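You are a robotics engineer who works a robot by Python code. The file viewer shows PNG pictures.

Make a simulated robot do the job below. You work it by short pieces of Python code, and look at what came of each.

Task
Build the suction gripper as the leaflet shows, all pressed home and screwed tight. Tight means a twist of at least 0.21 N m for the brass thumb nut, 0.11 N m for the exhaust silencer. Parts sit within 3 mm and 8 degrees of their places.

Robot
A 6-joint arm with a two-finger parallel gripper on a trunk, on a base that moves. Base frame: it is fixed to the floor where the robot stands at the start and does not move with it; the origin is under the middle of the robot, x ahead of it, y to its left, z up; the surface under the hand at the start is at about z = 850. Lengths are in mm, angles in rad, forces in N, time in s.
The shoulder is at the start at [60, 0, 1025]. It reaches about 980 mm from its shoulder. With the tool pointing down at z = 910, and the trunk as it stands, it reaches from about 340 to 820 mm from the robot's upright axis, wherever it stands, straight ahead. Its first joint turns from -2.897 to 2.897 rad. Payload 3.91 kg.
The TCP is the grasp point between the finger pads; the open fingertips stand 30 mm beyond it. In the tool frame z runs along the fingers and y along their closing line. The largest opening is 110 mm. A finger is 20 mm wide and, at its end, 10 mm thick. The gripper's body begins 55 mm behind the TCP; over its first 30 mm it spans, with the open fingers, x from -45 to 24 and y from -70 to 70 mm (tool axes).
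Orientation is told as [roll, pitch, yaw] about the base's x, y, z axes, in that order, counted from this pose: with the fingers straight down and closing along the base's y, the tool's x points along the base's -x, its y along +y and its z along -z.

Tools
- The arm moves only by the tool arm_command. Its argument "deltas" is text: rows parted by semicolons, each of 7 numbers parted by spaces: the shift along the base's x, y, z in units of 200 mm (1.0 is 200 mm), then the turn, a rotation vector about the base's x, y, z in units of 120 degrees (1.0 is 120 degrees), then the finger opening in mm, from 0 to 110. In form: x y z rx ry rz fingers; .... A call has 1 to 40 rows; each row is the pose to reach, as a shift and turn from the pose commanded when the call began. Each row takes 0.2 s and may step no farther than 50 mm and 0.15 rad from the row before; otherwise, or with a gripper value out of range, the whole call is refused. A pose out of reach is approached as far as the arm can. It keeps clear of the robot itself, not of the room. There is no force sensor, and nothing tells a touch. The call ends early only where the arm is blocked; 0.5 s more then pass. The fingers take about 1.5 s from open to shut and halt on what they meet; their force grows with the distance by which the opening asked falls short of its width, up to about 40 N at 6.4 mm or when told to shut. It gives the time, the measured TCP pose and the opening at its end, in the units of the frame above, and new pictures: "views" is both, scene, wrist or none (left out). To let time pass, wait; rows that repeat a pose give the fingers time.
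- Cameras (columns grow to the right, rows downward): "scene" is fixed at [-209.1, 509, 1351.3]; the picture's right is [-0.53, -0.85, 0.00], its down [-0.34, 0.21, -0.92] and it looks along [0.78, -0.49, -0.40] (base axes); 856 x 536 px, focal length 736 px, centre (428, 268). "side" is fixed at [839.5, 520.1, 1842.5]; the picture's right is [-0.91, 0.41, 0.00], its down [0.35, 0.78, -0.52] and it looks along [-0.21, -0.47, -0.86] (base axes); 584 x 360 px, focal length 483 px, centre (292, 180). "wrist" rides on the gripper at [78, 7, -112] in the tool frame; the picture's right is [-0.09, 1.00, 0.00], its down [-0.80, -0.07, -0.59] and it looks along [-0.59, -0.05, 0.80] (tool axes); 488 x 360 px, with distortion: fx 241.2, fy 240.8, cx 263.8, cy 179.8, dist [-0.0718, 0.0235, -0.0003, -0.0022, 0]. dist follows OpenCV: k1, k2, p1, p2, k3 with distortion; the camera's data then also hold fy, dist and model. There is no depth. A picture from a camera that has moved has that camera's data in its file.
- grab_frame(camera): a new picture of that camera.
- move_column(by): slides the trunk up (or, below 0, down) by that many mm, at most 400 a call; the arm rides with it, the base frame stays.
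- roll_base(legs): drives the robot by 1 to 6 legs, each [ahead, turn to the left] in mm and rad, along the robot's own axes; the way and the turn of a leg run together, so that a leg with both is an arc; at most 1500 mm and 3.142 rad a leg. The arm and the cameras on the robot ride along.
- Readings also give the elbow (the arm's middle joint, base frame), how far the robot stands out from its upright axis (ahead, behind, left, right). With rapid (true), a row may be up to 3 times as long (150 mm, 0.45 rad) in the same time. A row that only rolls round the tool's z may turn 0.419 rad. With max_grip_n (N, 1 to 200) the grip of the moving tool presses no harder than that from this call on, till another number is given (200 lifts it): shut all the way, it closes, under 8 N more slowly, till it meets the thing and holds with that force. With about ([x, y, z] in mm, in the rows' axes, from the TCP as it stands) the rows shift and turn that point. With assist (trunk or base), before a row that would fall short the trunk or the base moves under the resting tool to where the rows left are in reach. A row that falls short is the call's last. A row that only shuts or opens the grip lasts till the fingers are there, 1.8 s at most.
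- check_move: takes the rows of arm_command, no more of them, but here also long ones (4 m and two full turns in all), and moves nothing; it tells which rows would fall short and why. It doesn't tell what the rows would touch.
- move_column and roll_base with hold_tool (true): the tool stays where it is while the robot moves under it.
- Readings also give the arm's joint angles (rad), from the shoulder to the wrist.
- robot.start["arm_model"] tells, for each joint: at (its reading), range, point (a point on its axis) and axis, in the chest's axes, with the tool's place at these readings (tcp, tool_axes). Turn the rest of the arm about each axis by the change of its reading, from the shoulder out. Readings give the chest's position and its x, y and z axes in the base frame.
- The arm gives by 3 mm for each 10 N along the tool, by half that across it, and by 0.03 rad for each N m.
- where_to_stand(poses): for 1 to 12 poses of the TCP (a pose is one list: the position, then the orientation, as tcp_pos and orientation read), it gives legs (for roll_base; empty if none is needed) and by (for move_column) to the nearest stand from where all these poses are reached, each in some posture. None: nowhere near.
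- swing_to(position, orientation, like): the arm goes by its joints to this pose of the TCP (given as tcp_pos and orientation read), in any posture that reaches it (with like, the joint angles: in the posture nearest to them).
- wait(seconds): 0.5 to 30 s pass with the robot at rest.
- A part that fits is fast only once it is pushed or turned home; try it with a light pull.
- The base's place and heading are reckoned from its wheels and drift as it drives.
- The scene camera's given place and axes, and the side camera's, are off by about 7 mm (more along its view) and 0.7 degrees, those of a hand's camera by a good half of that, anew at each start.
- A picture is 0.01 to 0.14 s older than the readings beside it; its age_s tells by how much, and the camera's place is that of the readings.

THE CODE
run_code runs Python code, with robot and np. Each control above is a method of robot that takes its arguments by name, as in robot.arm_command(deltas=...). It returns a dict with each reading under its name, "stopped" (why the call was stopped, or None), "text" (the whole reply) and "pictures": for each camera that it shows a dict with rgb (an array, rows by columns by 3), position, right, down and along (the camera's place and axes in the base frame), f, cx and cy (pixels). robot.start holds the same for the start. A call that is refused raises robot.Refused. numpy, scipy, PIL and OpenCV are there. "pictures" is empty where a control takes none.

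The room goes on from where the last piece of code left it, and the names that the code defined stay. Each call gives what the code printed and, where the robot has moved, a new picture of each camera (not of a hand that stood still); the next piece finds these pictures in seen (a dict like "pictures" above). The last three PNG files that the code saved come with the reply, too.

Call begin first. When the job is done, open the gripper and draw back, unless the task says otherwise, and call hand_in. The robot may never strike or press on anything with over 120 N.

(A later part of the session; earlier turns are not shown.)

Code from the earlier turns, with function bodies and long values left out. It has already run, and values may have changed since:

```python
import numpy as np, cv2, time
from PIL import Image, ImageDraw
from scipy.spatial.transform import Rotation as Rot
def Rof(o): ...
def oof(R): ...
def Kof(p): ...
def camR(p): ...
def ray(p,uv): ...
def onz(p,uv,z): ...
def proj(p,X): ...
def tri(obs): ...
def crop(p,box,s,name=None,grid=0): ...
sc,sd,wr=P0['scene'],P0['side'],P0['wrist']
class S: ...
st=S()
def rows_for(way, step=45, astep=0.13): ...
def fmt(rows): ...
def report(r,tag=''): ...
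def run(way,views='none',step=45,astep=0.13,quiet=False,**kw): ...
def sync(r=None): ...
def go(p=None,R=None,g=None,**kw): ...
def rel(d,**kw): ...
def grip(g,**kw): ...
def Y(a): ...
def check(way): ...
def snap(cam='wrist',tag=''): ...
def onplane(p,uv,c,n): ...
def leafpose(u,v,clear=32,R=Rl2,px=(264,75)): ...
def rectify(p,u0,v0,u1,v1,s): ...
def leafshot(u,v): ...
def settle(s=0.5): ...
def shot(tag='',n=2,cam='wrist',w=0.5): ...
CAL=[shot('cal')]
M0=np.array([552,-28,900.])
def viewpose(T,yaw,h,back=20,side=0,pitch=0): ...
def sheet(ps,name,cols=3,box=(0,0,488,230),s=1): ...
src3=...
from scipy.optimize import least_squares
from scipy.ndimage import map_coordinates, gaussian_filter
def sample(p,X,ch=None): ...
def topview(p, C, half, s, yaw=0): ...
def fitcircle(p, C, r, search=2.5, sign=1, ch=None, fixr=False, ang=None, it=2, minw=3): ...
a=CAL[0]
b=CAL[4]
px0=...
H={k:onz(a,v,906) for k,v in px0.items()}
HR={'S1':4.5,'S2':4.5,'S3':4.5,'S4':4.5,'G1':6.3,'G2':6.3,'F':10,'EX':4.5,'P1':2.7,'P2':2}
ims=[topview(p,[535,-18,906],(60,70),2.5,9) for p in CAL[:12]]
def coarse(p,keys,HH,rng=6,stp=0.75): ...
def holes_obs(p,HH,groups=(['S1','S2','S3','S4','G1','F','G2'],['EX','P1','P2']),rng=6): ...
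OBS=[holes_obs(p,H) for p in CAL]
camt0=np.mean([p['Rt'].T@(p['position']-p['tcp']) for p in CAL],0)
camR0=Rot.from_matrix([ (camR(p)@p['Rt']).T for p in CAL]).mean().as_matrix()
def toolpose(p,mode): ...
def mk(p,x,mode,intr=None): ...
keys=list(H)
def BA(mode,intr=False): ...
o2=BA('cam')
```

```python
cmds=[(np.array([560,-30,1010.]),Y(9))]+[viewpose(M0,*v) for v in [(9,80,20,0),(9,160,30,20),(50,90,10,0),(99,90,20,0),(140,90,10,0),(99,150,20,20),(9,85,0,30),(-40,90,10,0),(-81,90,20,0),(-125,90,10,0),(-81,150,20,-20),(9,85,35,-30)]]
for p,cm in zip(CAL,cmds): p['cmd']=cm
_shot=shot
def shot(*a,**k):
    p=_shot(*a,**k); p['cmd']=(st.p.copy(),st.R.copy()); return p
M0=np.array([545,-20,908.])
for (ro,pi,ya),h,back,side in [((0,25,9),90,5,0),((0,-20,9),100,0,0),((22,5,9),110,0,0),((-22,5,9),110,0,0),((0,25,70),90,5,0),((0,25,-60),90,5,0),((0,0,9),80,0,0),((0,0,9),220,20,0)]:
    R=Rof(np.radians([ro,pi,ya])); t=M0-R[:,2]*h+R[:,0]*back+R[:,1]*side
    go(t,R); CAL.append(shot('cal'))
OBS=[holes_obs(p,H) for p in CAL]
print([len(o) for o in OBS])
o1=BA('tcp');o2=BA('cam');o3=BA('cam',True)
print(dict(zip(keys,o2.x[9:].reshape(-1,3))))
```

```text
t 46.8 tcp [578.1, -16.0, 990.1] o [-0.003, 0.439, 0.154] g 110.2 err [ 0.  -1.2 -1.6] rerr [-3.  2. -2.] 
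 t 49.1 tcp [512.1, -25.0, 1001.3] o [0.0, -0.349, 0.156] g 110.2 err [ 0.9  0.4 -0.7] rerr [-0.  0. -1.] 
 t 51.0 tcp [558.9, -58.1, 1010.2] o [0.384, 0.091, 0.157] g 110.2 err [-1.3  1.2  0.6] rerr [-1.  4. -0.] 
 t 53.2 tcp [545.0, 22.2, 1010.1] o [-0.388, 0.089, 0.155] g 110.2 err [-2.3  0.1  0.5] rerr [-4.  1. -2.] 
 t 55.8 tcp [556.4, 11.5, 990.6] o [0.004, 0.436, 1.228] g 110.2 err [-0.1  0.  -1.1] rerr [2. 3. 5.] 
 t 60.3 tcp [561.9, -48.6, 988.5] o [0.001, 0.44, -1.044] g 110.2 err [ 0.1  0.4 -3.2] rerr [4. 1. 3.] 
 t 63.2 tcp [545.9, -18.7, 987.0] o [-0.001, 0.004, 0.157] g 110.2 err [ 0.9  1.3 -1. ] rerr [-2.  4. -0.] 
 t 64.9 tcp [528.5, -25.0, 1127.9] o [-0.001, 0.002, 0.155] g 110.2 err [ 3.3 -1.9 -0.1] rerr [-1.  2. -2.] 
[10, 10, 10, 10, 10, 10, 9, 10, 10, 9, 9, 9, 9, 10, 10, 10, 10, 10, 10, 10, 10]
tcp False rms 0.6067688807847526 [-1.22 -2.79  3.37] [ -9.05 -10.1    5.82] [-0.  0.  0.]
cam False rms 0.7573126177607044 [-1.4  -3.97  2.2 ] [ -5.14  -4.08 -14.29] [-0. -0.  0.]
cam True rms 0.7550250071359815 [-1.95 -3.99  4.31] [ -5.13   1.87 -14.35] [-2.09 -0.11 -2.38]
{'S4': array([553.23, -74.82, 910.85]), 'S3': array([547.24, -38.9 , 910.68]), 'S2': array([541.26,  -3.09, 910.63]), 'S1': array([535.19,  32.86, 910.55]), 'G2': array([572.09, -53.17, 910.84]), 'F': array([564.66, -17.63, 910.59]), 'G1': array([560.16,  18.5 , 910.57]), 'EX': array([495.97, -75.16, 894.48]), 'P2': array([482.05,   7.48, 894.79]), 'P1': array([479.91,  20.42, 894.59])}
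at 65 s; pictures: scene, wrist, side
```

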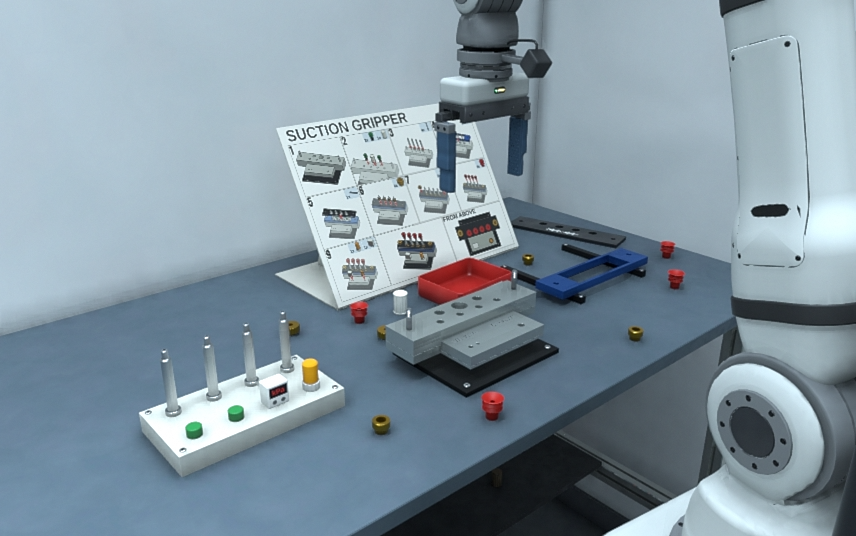

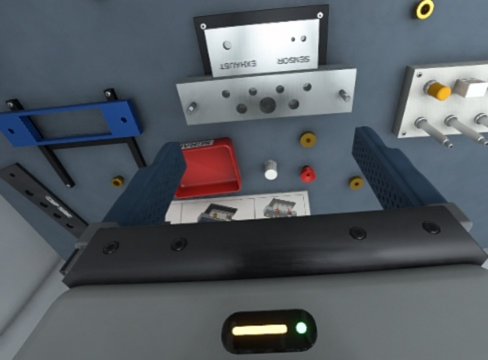

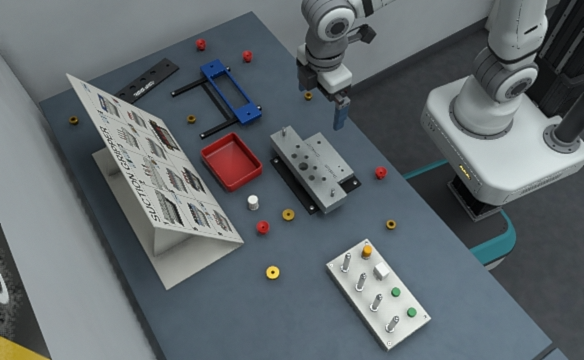

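```python
AM=robot.start['arm_model']
def FK(q,chest=np.array([-0.1,-0.2,1024.4])):
    R=np.eye(3);t=np.zeros(3)
    for i in range(7):
        ax=np.array(AM['axis'][i],float)
        if np.linalg.norm(ax)<.5: continue
        ax/=np.linalg.norm(ax);pt=np.array(AM['point'][i]);Q=Rot.from_rotvec(ax*(q[i]-AM['at'][i])).as_matrix()
        t=t+R@(pt-Q@pt);R=R@Q
    return R@np.array(AM['tcp'])+t+chest,R@np.array(AM['tool_axes']).T
def toolpose(p,mode):
    if mode=='tcp': return p['tcp'],p['Rt']
    if mode=='cmd': return p['cmd']
    if mode=='fk': return FK(p['q'])
    if mode=='cam':
        Rt=camR(p).T@camR0.T
        return p['position']-Rt@camt0,Rt
    ms=[toolpose(p,m) for m in mode.split('+')]
    return np.mean([m[0] for m in ms],0),Rot.from_matrix([m[1] for m in ms]).mean().as_matrix()
O={}
for m in ['tcp','cmd','fk','tcp+cam','tcp+fk','tcp+cam+fk']:
    O[m]=BA(m);X=O[m].x[9:].reshape(-1,3);print('   ',X[0],X[3],np.linalg.norm(X[0]-X[3])/3)
for p in CAL:
    t,R=toolpose(p,'tcp')
    print(*[ (toolpose(p,m)[0]-t).round(1).tolist()+(Rot.from_matrix(toolpose(p,m)[1]@R.T).as_rotvec()*1000).round(0).tolist() for m in ['cam','fk']])
```

```text
tcp False rms 0.6067688807847526 [-1.22 -2.79  3.37] [ -9.05 -10.1    5.82] [-0.  0.  0.]
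    [552.09 -73.9  912.2 ] [536.45  33.04 912.13] 36.02614792717629
cmd False rms 0.8412554387352132 [-2.   -3.06  5.99] [-8.36 -9.95  1.44] [ 0. -0. -0.]
    [552.12 -73.35 911.89] [536.22  32.67 911.73] 35.733761227640734
fk False rms 0.37745977412490983 [-2.08 -3.34  3.77] [-9.46 -6.38  4.16] [-0.  0. -0.]
    [551.99 -74.09 911.67] [536.22  32.67 911.78] 35.97304422450326
tcp+cam False rms 0.5657005822559089 [-1.4  -3.37  2.96] [-7.05 -7.   -4.25] [-0.  0.  0.]
    [552.66 -74.32 911.51] [535.84  32.91 911.33] 36.17851773448731
tcp+fk False rms 0.35118621936729827 [-1.73 -3.07  3.71] [-9.26 -8.14  4.98] [ 0. -0.  0.]
    [552.04 -73.96 911.93] [536.34  32.82 911.95] 35.97377929929933
tcp+cam+fk False rms 0.39446376588337856 [-1.69 -3.36  3.35] [-7.83 -6.73 -1.43] [ 0. -0. -0.]
    [552.43 -74.21 911.56] [535.97  32.8  911.48] 36.089236011228664
[-0.5, -0.4, 0.4, 2.0, -2.0, 0.0] [-1.4, -0.3, -0.2, 2.0, 1.0, 0.0]
[-0.3, 0.5, -0.5, 2.0, -1.0, 0.0] [-0.4, 0.1, -0.1, 2.0, -1.0, 0.0]
[0.4, 1.5, 0.4, 2.0, -2.0, -1.0] [-0.4, 0.6, 0.4, 2.0, -1.0, 0.0]
[-0.2, 0.6, -1.4, -1.0, -0.0, 1.0] [-0.1, 1.0, -1.1, -1.0, -0.0, 0.0]
[0.1, -0.2, -0.4, -2.0, 0.0, -0.0] [0.0, -0.2, 0.0, -2.0, 0.0, -2.0]
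[0.4, -0.6, 0.2, -1.0, -2.0, -0.0] [0.0, -0.8, -1.1, -2.0, 1.0, -1.0]
[0.4, -0.5, 0.7, -1.0, -1.0, 0.0] [-0.3, 0.3, 0.2, 1.0, 1.0, 0.0]
[-1.2, -0.8, 0.7, -2.0, 1.0, 0.0] [-1.0, 0.1, 0.6, -1.0, -1.0, -1.0]
[1.2, -0.1, 1.2, 1.0, -2.0, -1.0] [0.9, -0.0, 0.9, 0.0, -2.0, -1.0]
[-0.4, -0.6, 0.3, 1.0, 0.0, -0.0] [-0.4, -0.1, 0.5, 1.0, -1.0, 0.0]
[0.4, -0.3, -0.8, 3.0, 1.0, -0.0] [-0.4, -0.5, -0.6, 0.0, 1.0, 0.0]
[0.3, -0.9, 0.1, -2.0, -1.0, 0.0] [-0.1, -0.1, 0.1, 0.0, -4.0, 0.0]
[0.6, -2.3, -0.8, -1.0, -1.0, 0.0] [-0.1, -0.3, -0.5, 1.0, -1.0, 0.0]
[-0.5, -0.5, -0.5, -3.0, -2.0, -0.0] [-0.3, 0.2, 0.5, -2.0, -4.0, 0.0]
[0.4, 0.4, -1.1, -2.0, -1.0, -2.0] [-0.1, -1.0, -0.9, -2.0, -3.0, -3.0]
[0.8, -0.0, 0.1, -0.0, 2.0, -0.0] [-0.3, -0.8, 0.3, -0.0, 1.0, 0.0]
[0.7, 0.1, -1.9, -1.0, -1.0, 1.0] [1.6, 0.2, -0.5, -0.0, -2.0, 2.0]
[-0.2, 0.6, 0.4, -0.0, -2.0, 3.0] [-1.8, 0.3, -0.0, 1.0, 1.0, 0.0]
[1.6, -2.0, 0.2, 1.0, 1.0, 3.0] [0.2, 0.0, 1.0, 0.0, 0.0, 2.0]
[-1.1, 0.0, 0.5, -1.0, -1.0, 2.0] [-0.3, 0.2, -0.1, 0.0, -1.0, 1.0]
[0.4, -0.2, -0.5, -1.0, 1.0, 2.0] [-0.3, -0.1, 0.8, -0.0, -2.0, 1.0]
at 65 s; pictures: none, as the robot has not moved
```

```python
def fuse(r):
    t1,R1=np.array(r['tcp_pos'],float),Rof(r['orientation'])
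    ch=np.array(r['chest position'],float)
    t2,R2=FK(r['joint angles'],ch)
    w=0.62
    return (1-w)*t1+w*t2,Rot.from_matrix([R1,R2]).mean([1-w,w]).as_matrix()
_tp=toolpose
def toolpose(p,mode):
    if mode=='best':
        t2,R2=FK(p['q']);w=.62
        return (1-w)*p['tcp']+w*t2,Rot.from_matrix([p['Rt'],R2]).mean([1-w,w]).as_matrix()
    return _tp(p,mode)
ob=BA('best'); obi=BA('best',True)
camt=camt0+ob.x[:3]; camRt=Rot.from_rotvec(ob.x[3:6]).as_matrix()@camR0
H=dict(zip(keys,ob.x[9:].reshape(-1,3))); print(H,camt)
def setcam(p,t,R):
    p['t']=t;p['R']=R;p['position']=t+R@camt;p['right'],p['down'],p['along']=(R@camRt).T;return p
def shot(tag='',n=2,cam='wrist',w=0.5):
    p=_shot(tag,n,cam,w); p['cmd']=(st.p.copy(),st.R.copy()); p['read']={k:v for k,v in st.last.items() if k not in('pictures','text')}
    p['raw']={k:p[k] for k in('position','right','down','along')}
    if cam=='wrist': setcam(p,*fuse(st.last))
    return p
CB=[setcam(dict(p),*toolpose(p,'best')) for p in CAL]
def toolcam(p):
    q=dict(p);q['position']=camt;q['right'],q['down'],q['along']=camRt.T;return q
def overlay(p,box,s,lines=(),pts=(),name=None,grid=20):
    I=crop(p,box,s,None,grid);D=ImageDraw.Draw(I);x0,y0=int(round(box[0])),int(round(box[1]))
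    cols=[(255,0,255),(0,255,0),(0,255,255),(255,128,0)]
    for i,L in enumerate(lines):
        col=cols[0]
        if isinstance(L,tuple): L,col=L[0],cols[L[1]]
        uv=(proj(p,np.array(L,float))-[x0,y0]+.5)*s
        D.line([tuple(u) for u in uv],fill=col)
    for X in pts:
        u=(proj(p,np.array(X,float))-[x0,y0]+.5)*s
        D.line([(u[0]-4,u[1]),(u[0]+4,u[1])],fill=(0,255,0));D.line([(u[0],u[1]-4),(u[0],u[1]+4)],fill=(0,255,0))
    if name:I.save(name)
    return I
def circ(C,r,R=np.eye(3)):
    th=np.linspace(0,2*np.pi,49);return np.array(C,float)+np.c_[r*np.cos(th),r*np.sin(th),0*th]@R.T
def fingerlines(w):
    L=[]
    for s in(-1,1):
        a,b=s*w/2,s*(w/2+10)
        L+= [[(10,a,-30),(10,a,30),(-10,a,30),(-10,a,-30)],[(10,a,30),(10,b,30),(10,b,0)]]
    return L
go([480,-20,990],Y(9))
FG=[]
for g in [70,30,12]:
    grip(g);FG.append(shot('fing'));print(FG[-1]['g'])
ims=[np.array(overlay(toolcam(p),(180,110,350,230),4.3,fingerlines(p['g']))) for p in FG]+[np.array(crop(FG[1],(180,110,350,230),4.3))]
Image.fromarray(np.vstack([np.hstack(ims[:2]),np.hstack(ims[2:])])).save('a.png')
```

```text
best False rms 0.3221113294897879 [-1.83 -3.14  3.75] [-9.31 -7.7   4.78] [-0. -0. -0.]
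best True rms 0.3189875816620073 [-1.7  -3.21  3.46] [-5.39 -4.52  6.76] [ 0.59 -1.28 -0.58]
{'S4': array([552.03, -73.98, 911.86]), 'S3': array([546.8 , -38.35, 911.86]), 'S2': array([541.59,  -2.83, 911.98]), 'S1': array([536.32,  32.77, 911.91]), 'G2': array([571.07, -52.96, 911.99]), 'F': array([564.42, -17.67, 911.9 ]), 'G1': array([560.66,  18.12, 912.06]), 'EX': array([495.48, -73.12, 895.49]), 'P2': array([483.4 ,   8.81, 896.26]), 'P1': array([481.53,  21.62, 896.17])} [  76.66    3.57 -108.19]
 t 66.6 tcp [478.5, -21.1, 987.8] o [-0.001, 0.004, 0.155] g 110.2 err [-1.5 -1.1 -2.2] rerr [-2.  4. -2.] 
 t 67.7 tcp [478.2, -19.9, 989.7] o [-0.001, 0.004, 0.155] g 70.3 err [-1.8  0.1 -0.3] rerr [-2.  4. -2.] 
70.3
 t 69.2 tcp [478.3, -19.9, 989.4] o [-0.001, 0.004, 0.155] g 29.8 err [-1.7  0.1 -0.6] rerr [-2.  4. -2.] 
29.8
 t 70.5 tcp [478.4, -19.9, 989.2] o [-0.001, 0.004, 0.155] g 11.7 err [-1.6  0.1 -0.8] rerr [-2.  4. -2.] 
11.7
at 71 s; pictures: scene, wrist, side, a.png
```

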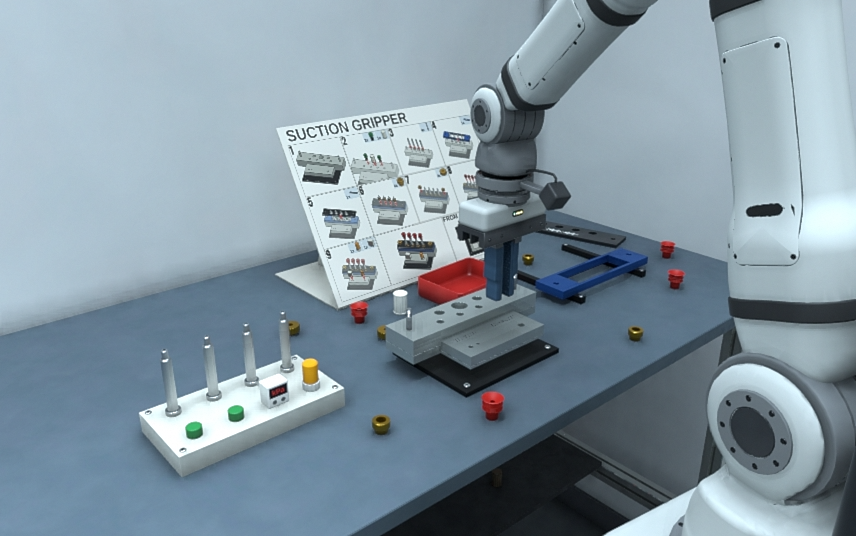

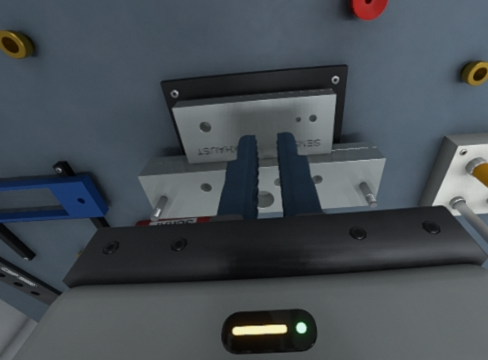

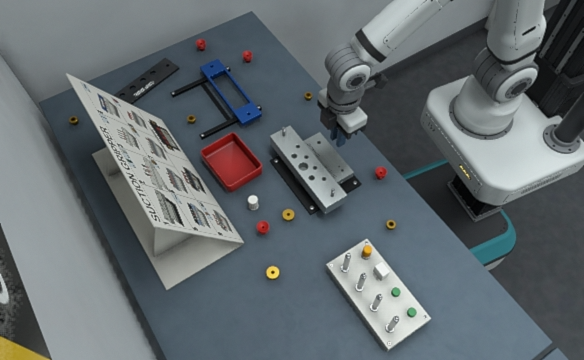

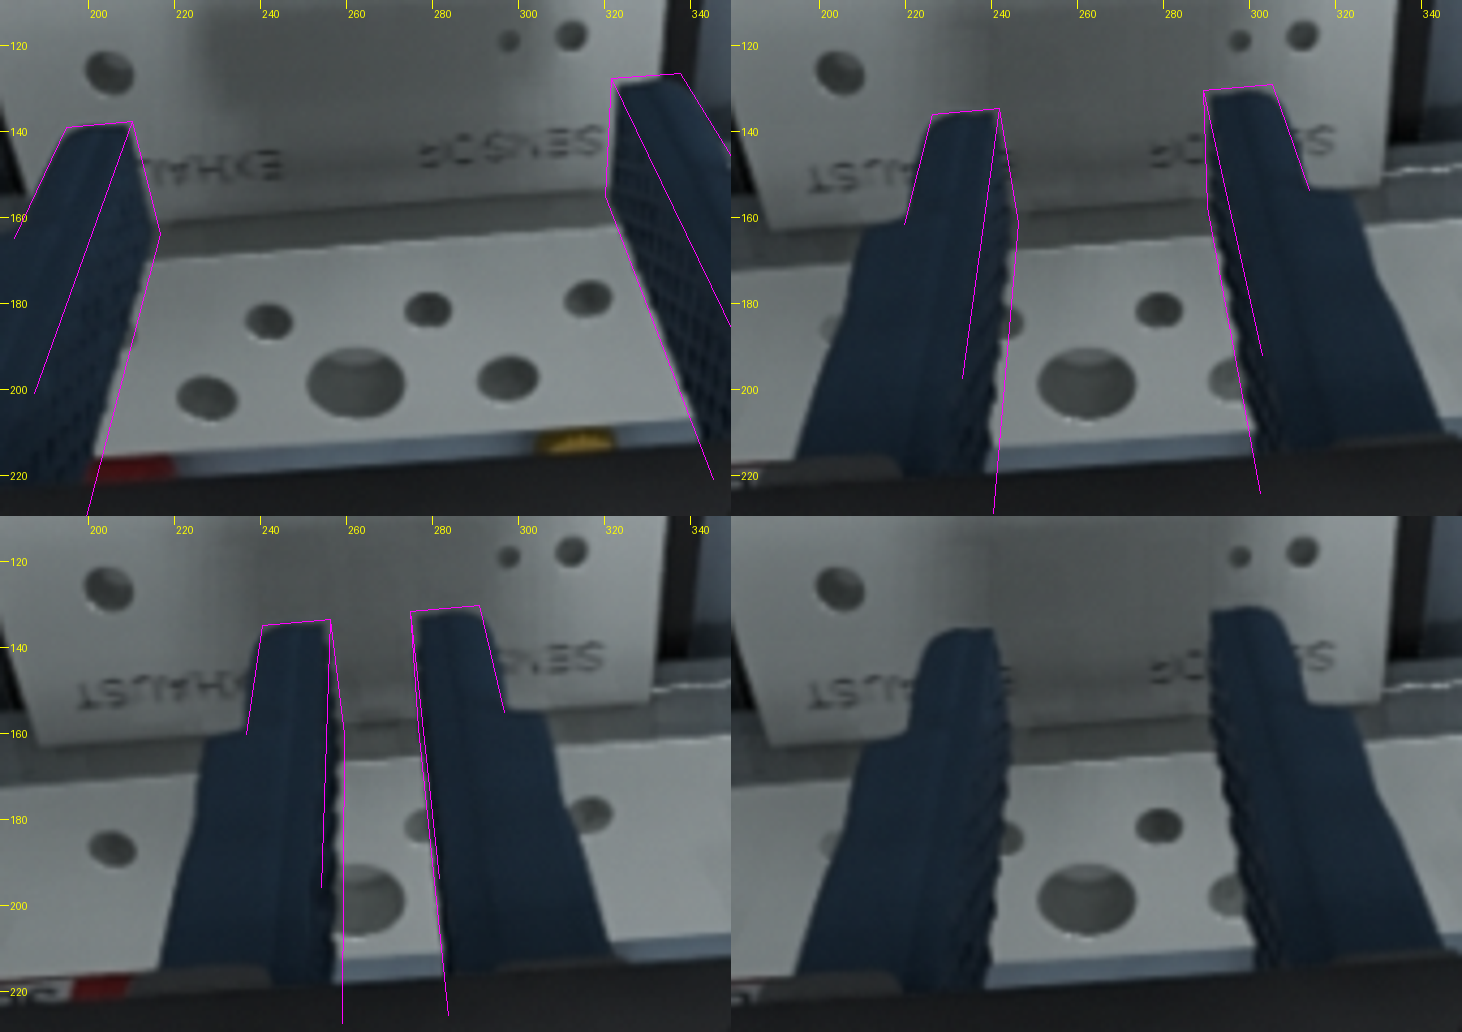

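```python
print(tri([(sc,(164,351)),(sd,(397,318))]),tri([(sc,(283,313)),(sd,(348,254))]),tri([(sc,(194,427)),(sd,(411,312))]),tri([(sc,(310,362)),(sd,(367,249))]))
go([480,0,1060],Y(9),110)
RK=[]
for t,ya in [([520,290,1040],9),([470,290,1020],9),([540,230,1030],90),([540,340,1030],-70)]:
    go(t,Y(ya));RK.append(shot('rack'))
sheet(RK,'a.png',2,(60,0,460,230),1.9)
```

```text
(array([560.4 , 377.52, 938.79]), [1.28, 1.28]) (array([584.13, 226.46, 936.34]), [1.75, 1.75]) (array([505.87, 367.72, 866.01]), [1.93, 1.93]) (array([529.07, 217.56, 890.48]), [1.39, 1.39])
 t 71.9 tcp [478.6, 0.4, 1057.4] o [-0.003, -0.001, 0.156] g 65.7 err [-1.4  0.4 -2.6] rerr [-3. -1. -1.] 
 t 74.2 tcp [515.8, 290.9, 1040.1] o [-0.003, 0.004, 0.155] g 109.5 err [-4.2  0.9  0.1] rerr [-4.  3. -2.] 
 t 75.5 tcp [467.2, 288.9, 1018.1] o [-0.003, 0.0, 0.154] g 109.5 err [-2.8 -1.1 -1.9] rerr [-3. -0. -3.] 
 t 78.5 tcp [540.9, 230.5, 1028.3] o [0.005, 0.001, 1.57] g 109.5 err [ 0.9  0.5 -1.7] rerr [-1.  5. -1.] 
 t 83.8 tcp [540.7, 340.0, 1030.8] o [0.004, -0.001, -1.224] g 109.5 err [0.7 0.  0.8] rerr [ 0. -4. -2.]
at 84 s; pictures: scene, wrist, side, a.png
```

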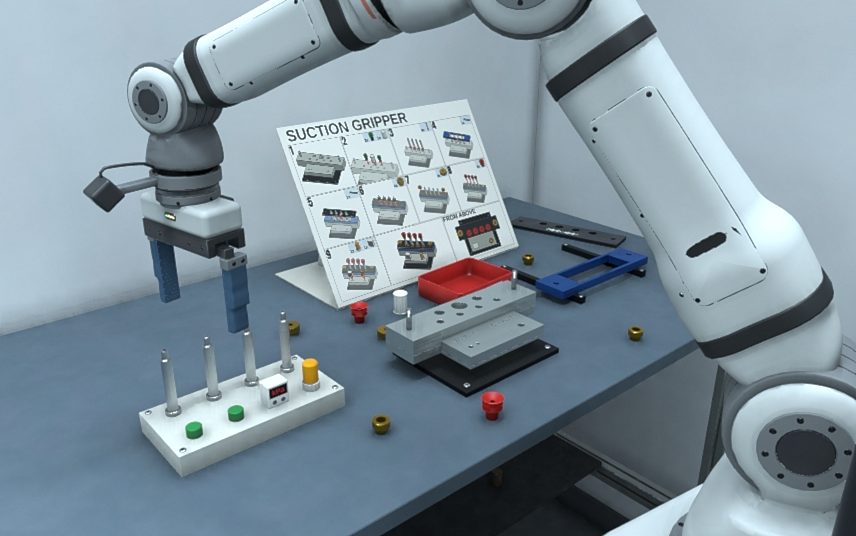

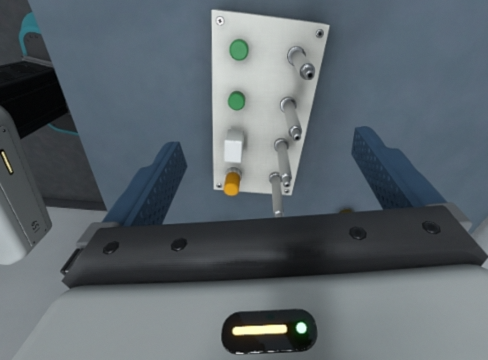

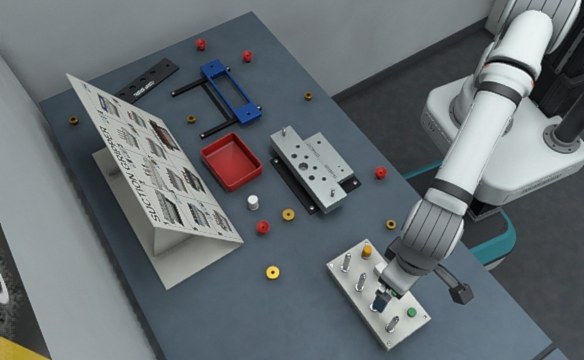

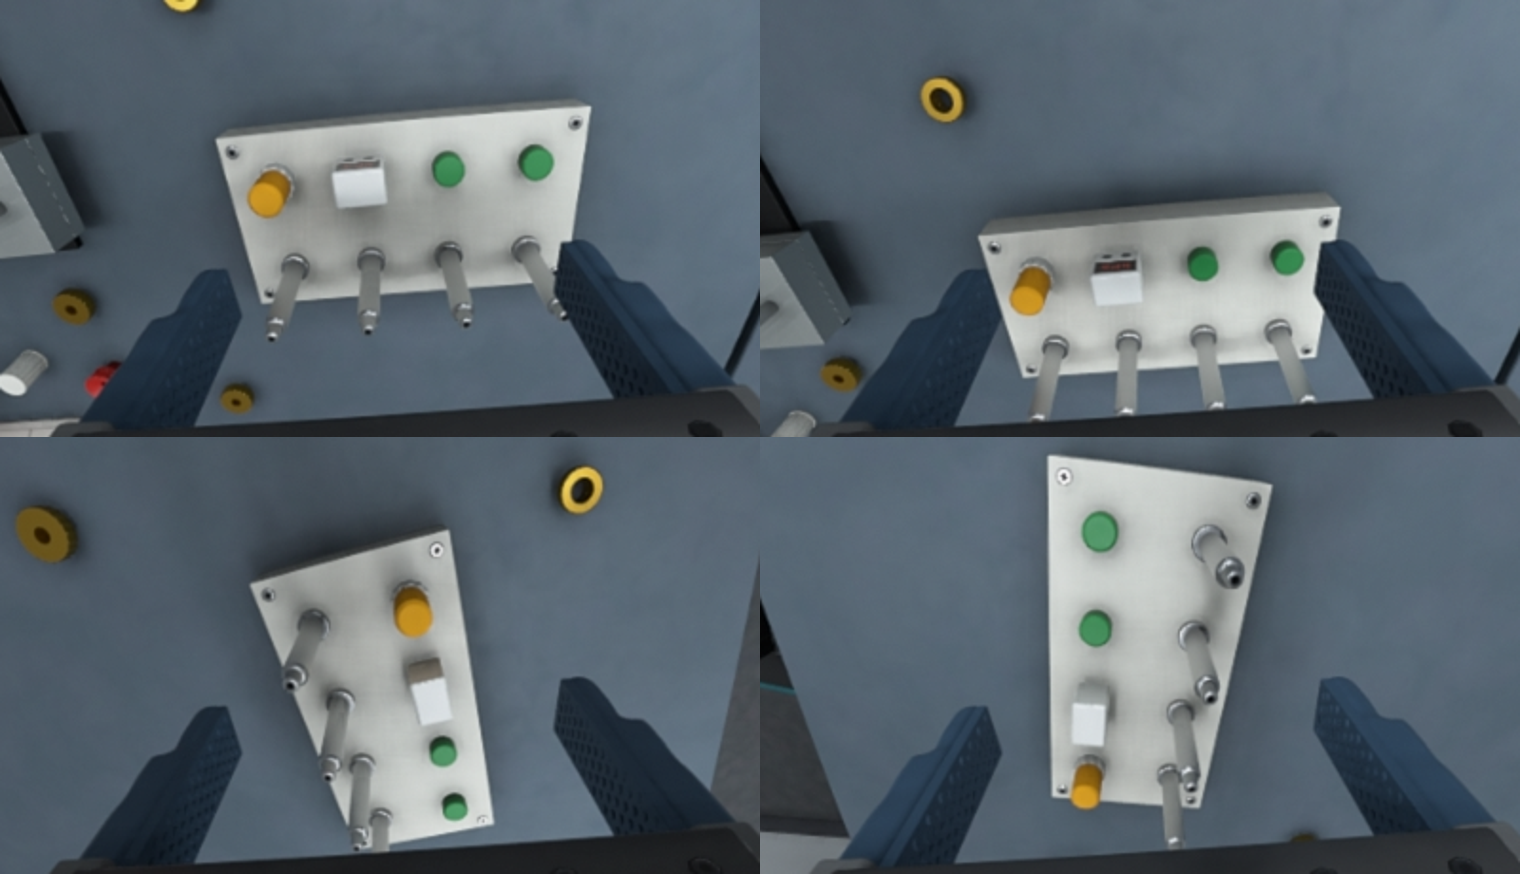

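```python
def sh(i,X,Y_,s=1.9,x0=60,W=760,Hh=437,cols=2):
    return ((X-(i%cols)*W+.5)/s-.5+x0,(Y_-(i//cols)*Hh+.5)/s-.5)
def T(obs,ps): return tri([(ps[i],sh(i,*o)) for i,o in obs.items()])
D={'screwFR':{0:(232,152),1:(994,247),2:(436,550),3:(1062,790)},
'screwFL':{0:(575,123),1:(1326,221),2:(482,820),3:(1064,476)},
'screwBR':{0:(269,293),1:(1031,369),2:(268,595),3:(1191,800)},
'g1':{0:(537,164),1:(1289,260),2:(455,809),3:(1100,532)},
'g2':{0:(449,171),1:(1203,267),2:(443,753),3:(1095,629)},
'st1':{0:(563,315),3:(1235,578)},'st2':{0:(466,323),2:(358,845),3:(1210,698)},'st3':{0:(368,330),2:(328,776),3:(1191,787)},'st4':{0:(272,338),2:(291,685)},
'sil':{0:(266,199),1:(1028,298),2:(413,619),3:(1086,794)}}
RP={}
for k,o in D.items():
    X,e=T(o,RK);RP[k]=X;print(k,X,e)
```

```text
screwFR [512.3  200.53 877.45] [0.37, 0.51, 0.62, 0.4]
screwFL [484.37 392.55 877.62] [0.24, 0.41, 0.5, 0.18]
screwBR [605.23 214.05 877.74] [0.47, 0.28, 0.36, 0.63]
g1 [506.31 373.58 885.1 ] [0.43, 0.16, 0.37, 0.3]
g2 [513.76 324.01 884.96] [0.53, 0.63, 0.37, 0.29]
st1 [561.95 381.81 955.74] [0.17, 0.17]
st2 [568.78 331.81 956.67] [0.54, 0.6, 0.42]
st3 [576.15 282.54 957.03] [0.27, 0.25, 0.16]
st4 [583.56 233.24 957.34] [0.1, 0.1]
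sil [527.94 225.41 907.91] [0.37, 0.8, 0.94, 0.37]
at 84 s; pictures: none, as the robot has not moved
```

```python
OBS=[holes_obs(p,H,rng=1.5) for p in CB]
def BAfree():
    nv=len(CB);nk=len(keys)
    def f(x):
        X=x[6:6+3*nk].reshape(-1,3);V=x[6+3*nk:].reshape(-1,6);res=[]
        ct=camt+x[:3];cR=Rot.from_rotvec(x[3:6]*1e-3).as_matrix()@camRt
        for p,o,v in zip(CB,OBS,V):
            R=Rot.from_rotvec(v[3:]*1e-3).as_matrix()@p['R'];t=p['t']+v[:3]
            q=dict(p);q['position']=t+R@ct;q['right'],q['down'],q['along']=(R@cR).T
            res.append(((proj(q,X[[keys.index(k) for k in o]])-np.array(list(o.values())))/0.12).ravel())
            res.append(np.r_[v[:3]/0.3,v[3:]/0.9])
        return np.concatenate(res)
    o=least_squares(f,np.r_[np.zeros(6),np.array([H[k] for k in keys]).ravel(),np.zeros(6*nv)],loss='soft_l1',max_nfev=30)
    return o
of=BAfree();print(of.x[:6],np.sqrt(np.mean(of.fun**2)));V=of.x[36:].reshape(-1,6);print(V.std(0))
Xf=dict(zip(keys,of.x[6:36].reshape(-1,3)))
d=Xf['S1']-Xf['S4'];myaw=np.degrees(np.arctan2(-d[0],d[1]));MO=np.mean([Xf['S%d'%i] for i in(1,2,3,4)],0)
def Rz(a): return Rot.from_euler('z',a,degrees=True).as_matrix()
print(myaw,MO)
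for k in keys: print(k,Rz(myaw).T@(Xf[k]-MO), round(float(np.median([f['r'] for f in [fitcircle(p,H[k],HR[k],1.3) for p in CB] if f])),2))
```

```text
[-0.83 -0.29  0.36  2.01  3.09 -7.99] 0.7542080211334172
[0.28 0.23 0.36 0.24 0.25 0.46]
8.827512939021586 [544.12 -20.65 911.74]
S4 [ -0.01 -53.81   0.04] 5.37
S3 [  0.01 -17.91  -0.02] 5.36
S2 [ 0.01 17.9   0.04] 5.34
S1 [-0.01 53.82 -0.07] 5.38
G2 [ 21.84 -35.85   0.11] 7.25
F [20.41 -0.05 -0.07] 11.63
G1 [21.89 35.81  0.03] 7.25
EX [-55.72 -44.79 -16.85] 5.19
P2 [-55.78  37.83 -15.7 ] 2.3
P1 [-55.77  50.76 -15.81] 3.3
at 84 s; pictures: none, as the robot has not moved
```

```python
go([520,150,1060],Y(9))
for t,ya in [([530,75,1040],9),([530,30,1000],9),([545,-75,1000],9),([550,-130,1040],9),([560,-170,1100],9),([500,120,1100],9),([450,-40,1060],99),([630,-10,1060],99),([620,-10,1020],-81),([470,-20,1020],-81)]:
    go(t,Y(ya),quiet=True);CB.append(shot('cal'))
OBS=[holes_obs(p,H,rng=2.25) for p in CB];print([len(o) for o in OBS])
of=BAfree();print(of.x[:6],np.sqrt(np.mean(of.fun**2)));V=of.x[36:].reshape(-1,6);print(V.std(0))
Xf=dict(zip(keys,of.x[6:36].reshape(-1,3)))
d=Xf['S1']-Xf['S4'];myaw=np.degrees(np.arctan2(-d[0],d[1]));MO=np.mean([Xf['S%d'%i] for i in(1,2,3,4)],0)
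print(myaw,MO)
for k in keys: print(k,Rz(myaw).T@(Xf[k]-MO))
sheet(CB[-10:],'a.png')
```

```text
t 86.9 tcp [518.2, 150.3, 1058.7] o [-0.001, -0.001, 0.158] g 109.5 err [-1.8  0.3 -1.3] rerr [-1. -1.  1.] 
[10, 9, 9, 10, 10, 7, 8, 10, 9, 9, 9, 9, 9, 10, 7, 10, 9, 9, 9, 9, 10, 9, 8, 9, 9, 7, 4, 7, 5, 6, 6]
[-0.46 -0.04 -0.72  2.67  3.51 -7.71] 0.756000836749845
[0.26 0.25 0.39 0.25 0.27 0.49]
8.819348883249008 [544.08 -20.61 911.8 ]
S4 [ -0.01 -54.05   0.02]
S3 [  0.01 -17.99  -0.02]
S2 [ 0.   17.99  0.04]
S1 [-0.01 54.06 -0.04]
G2 [ 21.96 -36.04   0.04]
F [20.52 -0.05 -0.16]
G1 [21.99 35.99  0.02]
EX [-55.99 -45.04 -17.09]
P2 [-56.04  38.02 -15.79]
P1 [-56.04  51.04 -15.89]
at 106 s; pictures: scene, wrist, side, a.png
```

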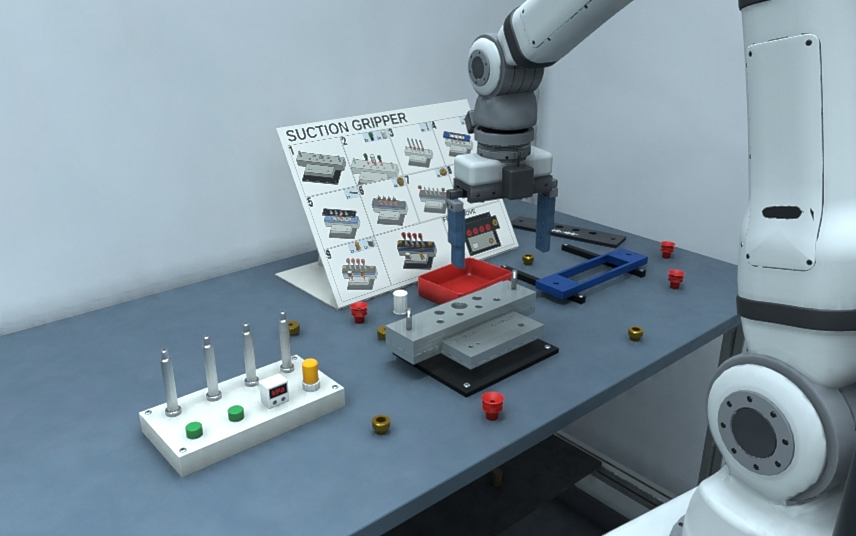

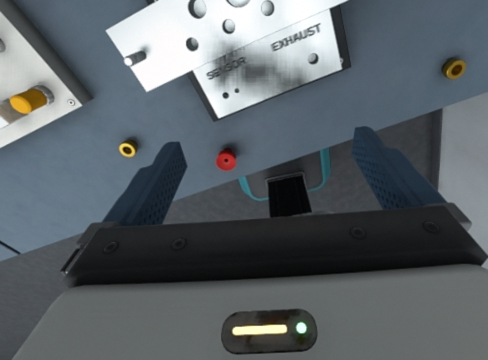

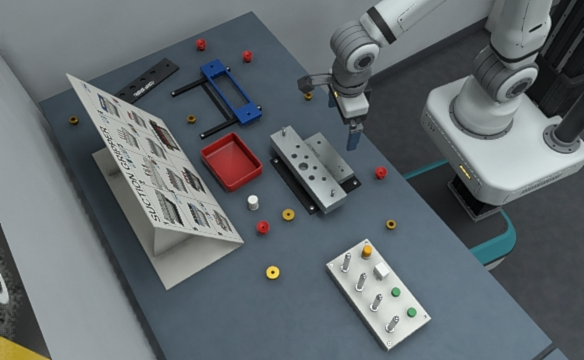

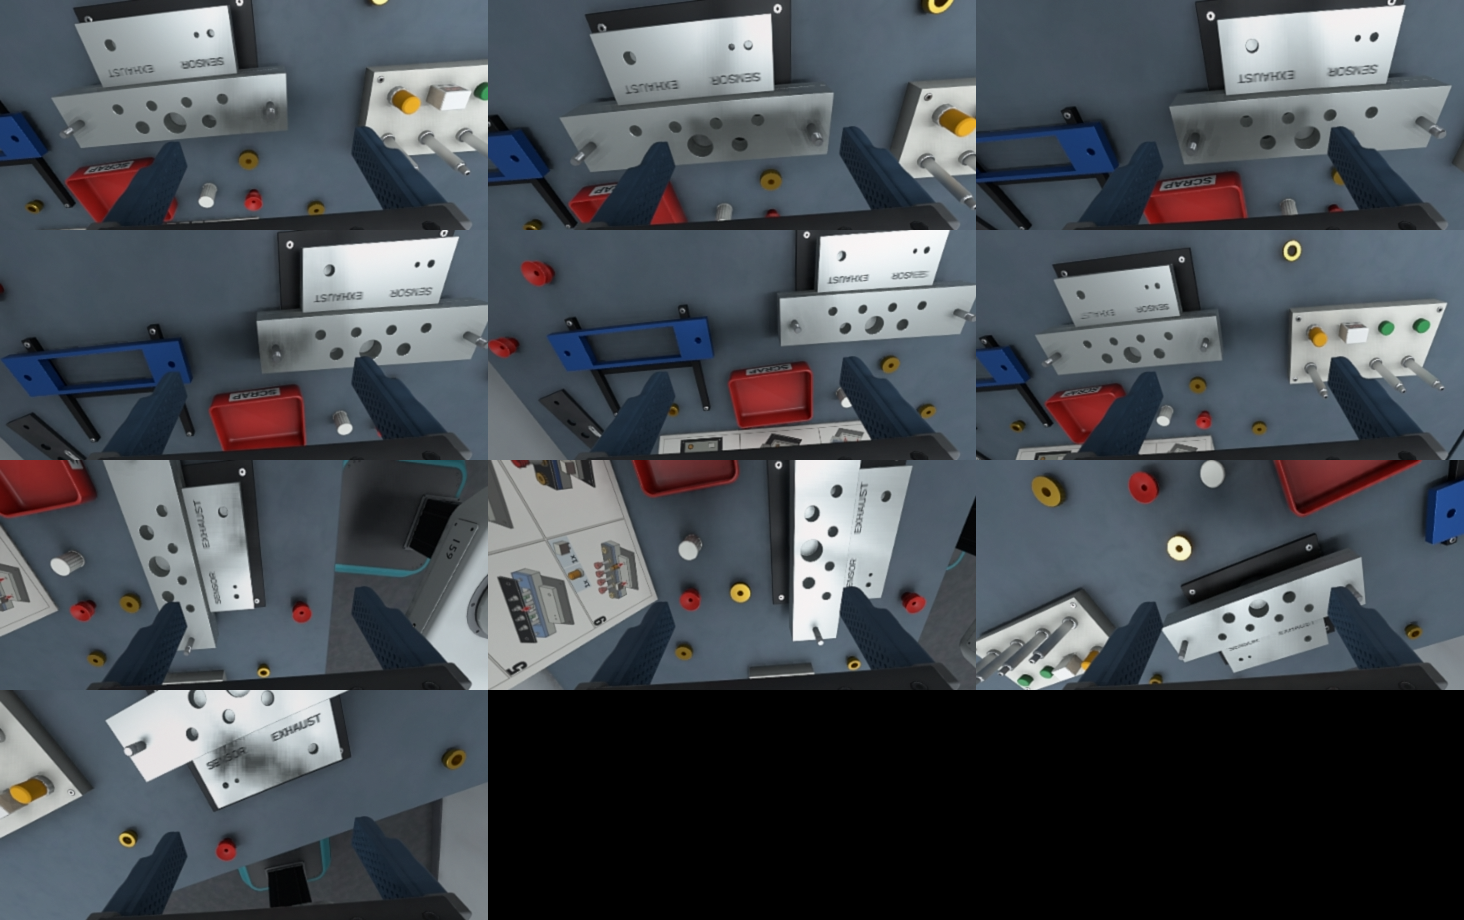

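```python
print(CB[-2]['read'],CB[-1]['read'])
r=robot.arm_command(deltas='0 0 0 0 0 0 110'); print(r['text']); print(r.keys())
```

```text
{'stopped': None, 't': 104.6, 'tcp_pos': [625.7, -8.8, 1042.1], 'orientation': [0.013, 0.0, 3.008], 'grip_width': 109.5, 'joint angles': [0.01, 0.466, 0.0, 1.529, -0.016, 1.15, -3.012], 'elbow': [275.9, -0.1, 1368.3], 'trunk travel left (down, up)': [-450.0, 160.0], 'robot x, y, heading': [0.8, -1.2, 0.001], 'stands out': [729.0, 260.0, 263.0, 263.0], 'chest position': [-0.0, -0.2, 1024.4], 'chest axes': [[1.0, 0.0, -0.0002], [0.0, 1.0, 0.0], [0.0002, 0.0, 1.0]]} {'stopped': None, 't': 106.4, 'tcp_pos': [474.1, -16.2, 1043.6], 'orientation': [0.022, 0.0, 3.0], 'grip_width': 109.5, 'joint angles': [0.03, 0.117, 0.0, 2.028, -0.024, 1.0, -3.016], 'elbow': [140.4, -3.7, 1419.8], 'trunk travel left (down, up)': [-450.0, 160.0], 'robot x, y, heading': [0.8, -1.2, 0.001], 'stands out': [577.0, 260.0, 263.0, 263.0], 'chest position': [-0.2, -0.2, 1024.4], 'chest axes': [[1.0, 0.0, -0.0001], [0.0, 1.0, 0.0], [0.0001, 0.0, 1.0]]}
t: 106.9
tcp_pos: [474.2, -16.2, 1043.6]
orientation: [0.022, 0.0, 3.0]
grip_width: 109.5
joint angles: [0.03, 0.117, 0.0, 2.028, -0.024, 1.0, -3.016]
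elbow: [140.4, -3.7, 1419.8]
joints allow a turn about the tool's z of: [5.934, 0.0]
trunk travel left (down, up): [-450.0, 160.0]
robot x, y, heading: [0.8, -1.2, 0.001]
stands out: [577.0, 260.0, 263.0, 263.0]
chest position: [-0.1, -0.2, 1024.4]
chest axes: [[1.0, 0.0, -0.0001], [0.0, 1.0, 0.0], [0.0001, 0.0, 1.0]]
dict_keys(['stopped', 'text', 't', 'tcp_pos', 'orientation', 'grip_width', 'joint angles', 'elbow', "joints allow a turn about the tool's z of", 'trunk travel left (down, up)', 'robot x, y, heading', 'stands out', 'chest position', 'chest axes', 'pictures'])
at 107 s; pictures: scene, wrist, side
```

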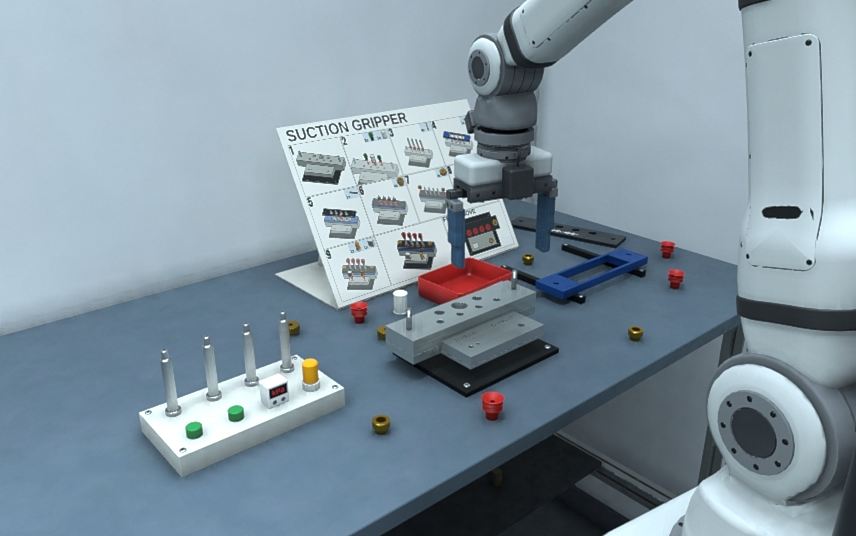

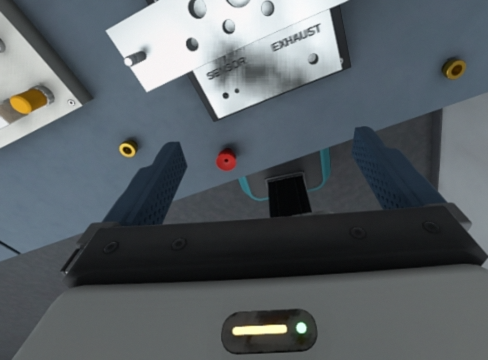

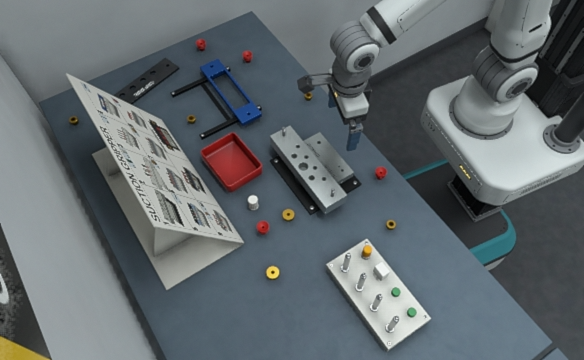

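```python
camt=camt+of.x[:3]; camRt=Rot.from_rotvec(of.x[3:6]*1e-3).as_matrix()@camRt
ML={'S4':(0,-54,0),'S3':(0,-18,0),'S2':(0,18,0),'S1':(0,54,0),'G2':(22,-36,0),'G1':(22,36,0),'F':(20.5,0,0),'EX':(-56,-45,-17),'P2':(-56,38,-16),'P1':(-56,51,-16)}
RM=Rz(myaw)
def MW(v): return MO+RM@np.array(v,float)
def WM(X): return RM.T@(np.array(X,float)-MO)
H={k:MW(v) for k,v in ML.items()}
HR.update(S1=5.4,S2=5.4,S3=5.4,S4=5.4,G1=7.3,G2=7.3,F=11.7,EX=5.25,P1=3.3,P2=2.3)
for p in RK+FG+CB: setcam(p,p['t'],p['R'])
src4=r'''
def rows_for(way,step=45,astep=0.13):
    rows=[];pp,RR=st.p,st.R
    for w in way:
        p,R,g=w[:3]; s=w[3] if len(w)>3 else step
        p=np.array(p,float); e0,e1=oof(RR),oof(R)
        ang=np.linalg.norm(e1-e0); a=astep
        loc=Rot.from_matrix(RR.T@R).as_rotvec()
        if np.linalg.norm(p-pp)<1e-6 and np.hypot(loc[0],loc[1])<1e-5: a=max(astep,st.roll)
        n=max(1,int(np.ceil(max(np.linalg.norm(p-pp)/s,ang/a)-1e-9)))
        for i in range(1,n+1): rows.append((pp+(p-pp)*i/n,Rof(e0+(e1-e0)*i/n),g))
        pp,RR=p,R
    return rows
def run(way,views='none',step=45,astep=0.13,quiet=False,tol=14,**kw):
    rows=rows_for(way,step,astep)
    while rows:
        n=min(40,len(rows));tot=0;RR=st.R
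        for i in range(n):
            tot+=Rot.from_matrix(rows[i][1]@RR.T).magnitude();RR=rows[i][1]
            if tot>3.0: n=max(1,i);break
        ch,rows=rows[:n],rows[n:]
        r=robot.arm_command(deltas=fmt(ch),views=(views if not rows else 'none'),**kw)
        st.p,st.R,st.g=ch[-1][0].copy(),ch[-1][1].copy(),ch[-1][2]; st.last=r
        bad=np.linalg.norm(np.array(r['tcp_pos'])-st.p)>tol or Rot.from_matrix(Rof(r['orientation'])@st.R.T).magnitude()>0.08
        extra=[l for l in r['text'].split('\n') if l.split(':')[0] not in KNOWN]
        if extra: print('EXTRA',extra)
        if r['stopped'] or bad:
            report(r,'!!'); print(r['text']); sync(r); raise RuntimeError('stopped: '+str(r['stopped']))
    if not quiet: report(r)
    return r
KNOWN={'t','tcp_pos','orientation','grip_width','joint angles','elbow',"joints allow a turn about the tool's z of",'trunk travel left (down, up)','robot x, y, heading','stands out','chest position','chest axes'}
def now(w=0.5):
    settle(w); return fuse(st.last)
def rerr(Ra,Rb): return Rot.from_matrix(Ra@Rb.T).as_rotvec()
def localize(p,obs,HH):
    ks=list(obs);X=np.array([HH[k] for k in ks]);U=np.array([obs[k] for k in ks]);t0,R0_=fuse(p['read'])
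    def f(v):
        q=setcam(dict(p),t0+v[:3],Rot.from_rotvec(v[3:]*1e-3).as_matrix()@R0_)
        return np.r_[((proj(q,X)-U)/0.12).ravel(),v[:3]/np.array([.8,.8,.35]),v[3:]/0.8]
    o=least_squares(f,np.zeros(6),loss='soft_l1');v=o.x
    setcam(p,t0+v[:3],Rot.from_rotvec(v[3:]*1e-3).as_matrix()@R0_);p['dv']=v;p['rms']=np.sqrt(np.mean(o.fun[:-6]**2))*.12
    return p
'''
open('h4.py','w').write(src4);exec(src4)
sync()
go([540,-20,1020],Y(myaw))
go(MW([5,0,70]),step=20)
def probe():
    p=shot(n=1);o=holes_obs(p,H,rng=1.5);tf=p['t'].copy();localize(p,o,H)
    print('cmd',WM(st.p),'vis-cmd',RM.T@(p['t']-st.p),'fuse-vis',RM.T@(tf-p['t']),'rot',rerr(p['R'],st.R)*1000,len(o),round(p['rms'],2))
probe()
for d in [(1,0,0),(1,0,0),(-.5,0,0),(-.5,0,0),(0,1,0),(0,.3,0),(0,-.5,0),(0,0,-3),(0,0,-3),(0,0,-10),(0,0,10),(0,0,0)]:
    rel(RM@d,quiet=True);probe()
```

```text
t 111.6 tcp [542.5, -21.0, 1019.9] o [-0.011, 0.004, 0.159] g 109.5 err [ 2.5 -1.  -0.1] rerr [-11.   2.   5.] 
 t 112.4 tcp [548.9, -19.6, 980.1] o [-0.009, 0.006, 0.161] g 109.5 err [-0.1  0.2 -1.7] rerr [-10.   5.   7.] 
cmd [ 5.  0. 70.] vis-cmd [-0.97 -0.87 -2.3 ] fuse-vis [0.24 0.35 0.49] rot [-11.12   2.79   6.18] 10 0.06
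cmd [ 6. -0. 70.] vis-cmd [ 0.22 -0.05 -2.52] fuse-vis [0.05 0.5  0.34] rot [-10.32   3.28   6.06] 10 0.05
cmd [ 7. -0. 70.] vis-cmd [ 0.09 -0.75 -1.7 ] fuse-vis [0.02 0.15 0.49] rot [-10.4    2.59   5.67] 10 0.06
cmd [ 6.5 -0.  70. ] vis-cmd [ 0.61 -0.74 -1.67] fuse-vis [0.01 0.14 0.47] rot [-10.37   2.57   5.66] 10 0.05
cmd [ 6. -0. 70.] vis-cmd [ 1.36 -0.76 -0.95] fuse-vis [-0.17  0.08  0.05] rot [-10.4    3.84   5.78] 10 0.06
cmd [ 6.  1. 70.] vis-cmd [ 1.32 -0.33 -1.23] fuse-vis [ 0.06  0.65 -0.2 ] rot [-10.28   2.7    5.94] 10 0.06
cmd [ 6.   1.3 70. ] vis-cmd [ 1.31 -0.62 -1.23] fuse-vis [ 0.08  0.64 -0.17] rot [-10.3    2.71   5.94] 10 0.06
cmd [ 6.   0.8 70. ] vis-cmd [ 1.31 -0.12 -1.22] fuse-vis [ 0.07  0.65 -0.17] rot [-10.3    2.69   5.95] 10 0.06
cmd [ 6.   0.8 67. ] vis-cmd [ 0.74 -0.81 -0.46] fuse-vis [-0.03  0.09  0.61] rot [-11.15   2.65   5.93] 10 0.06
cmd [ 6.   0.8 64. ] vis-cmd [ 0.16 -0.17 -0.72] fuse-vis [-0.12  0.02  0.12] rot [-10.95   3.24   6.17] 10 0.05
cmd [ 6.   0.8 54. ] vis-cmd [ 0.09 -1.06 -0.8 ] fuse-vis [ 0.02 -0.17  0.22] rot [-10.91   2.07   5.64] 10 0.05
cmd [ 6.   0.8 64. ] vis-cmd [-0.66 -0.15 -1.3 ] fuse-vis [-0.41 -0.46  0.19] rot [-10.9    3.2    6.04] 10 0.05
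cmd [ 6.   0.8 64. ] vis-cmd [-0.74 -0.14 -1.32] fuse-vis [-0.09 -0.51  0.18] rot [-10.89   2.03   6.02] 10 0.04
at 125 s; pictures: scene, wrist, side
```

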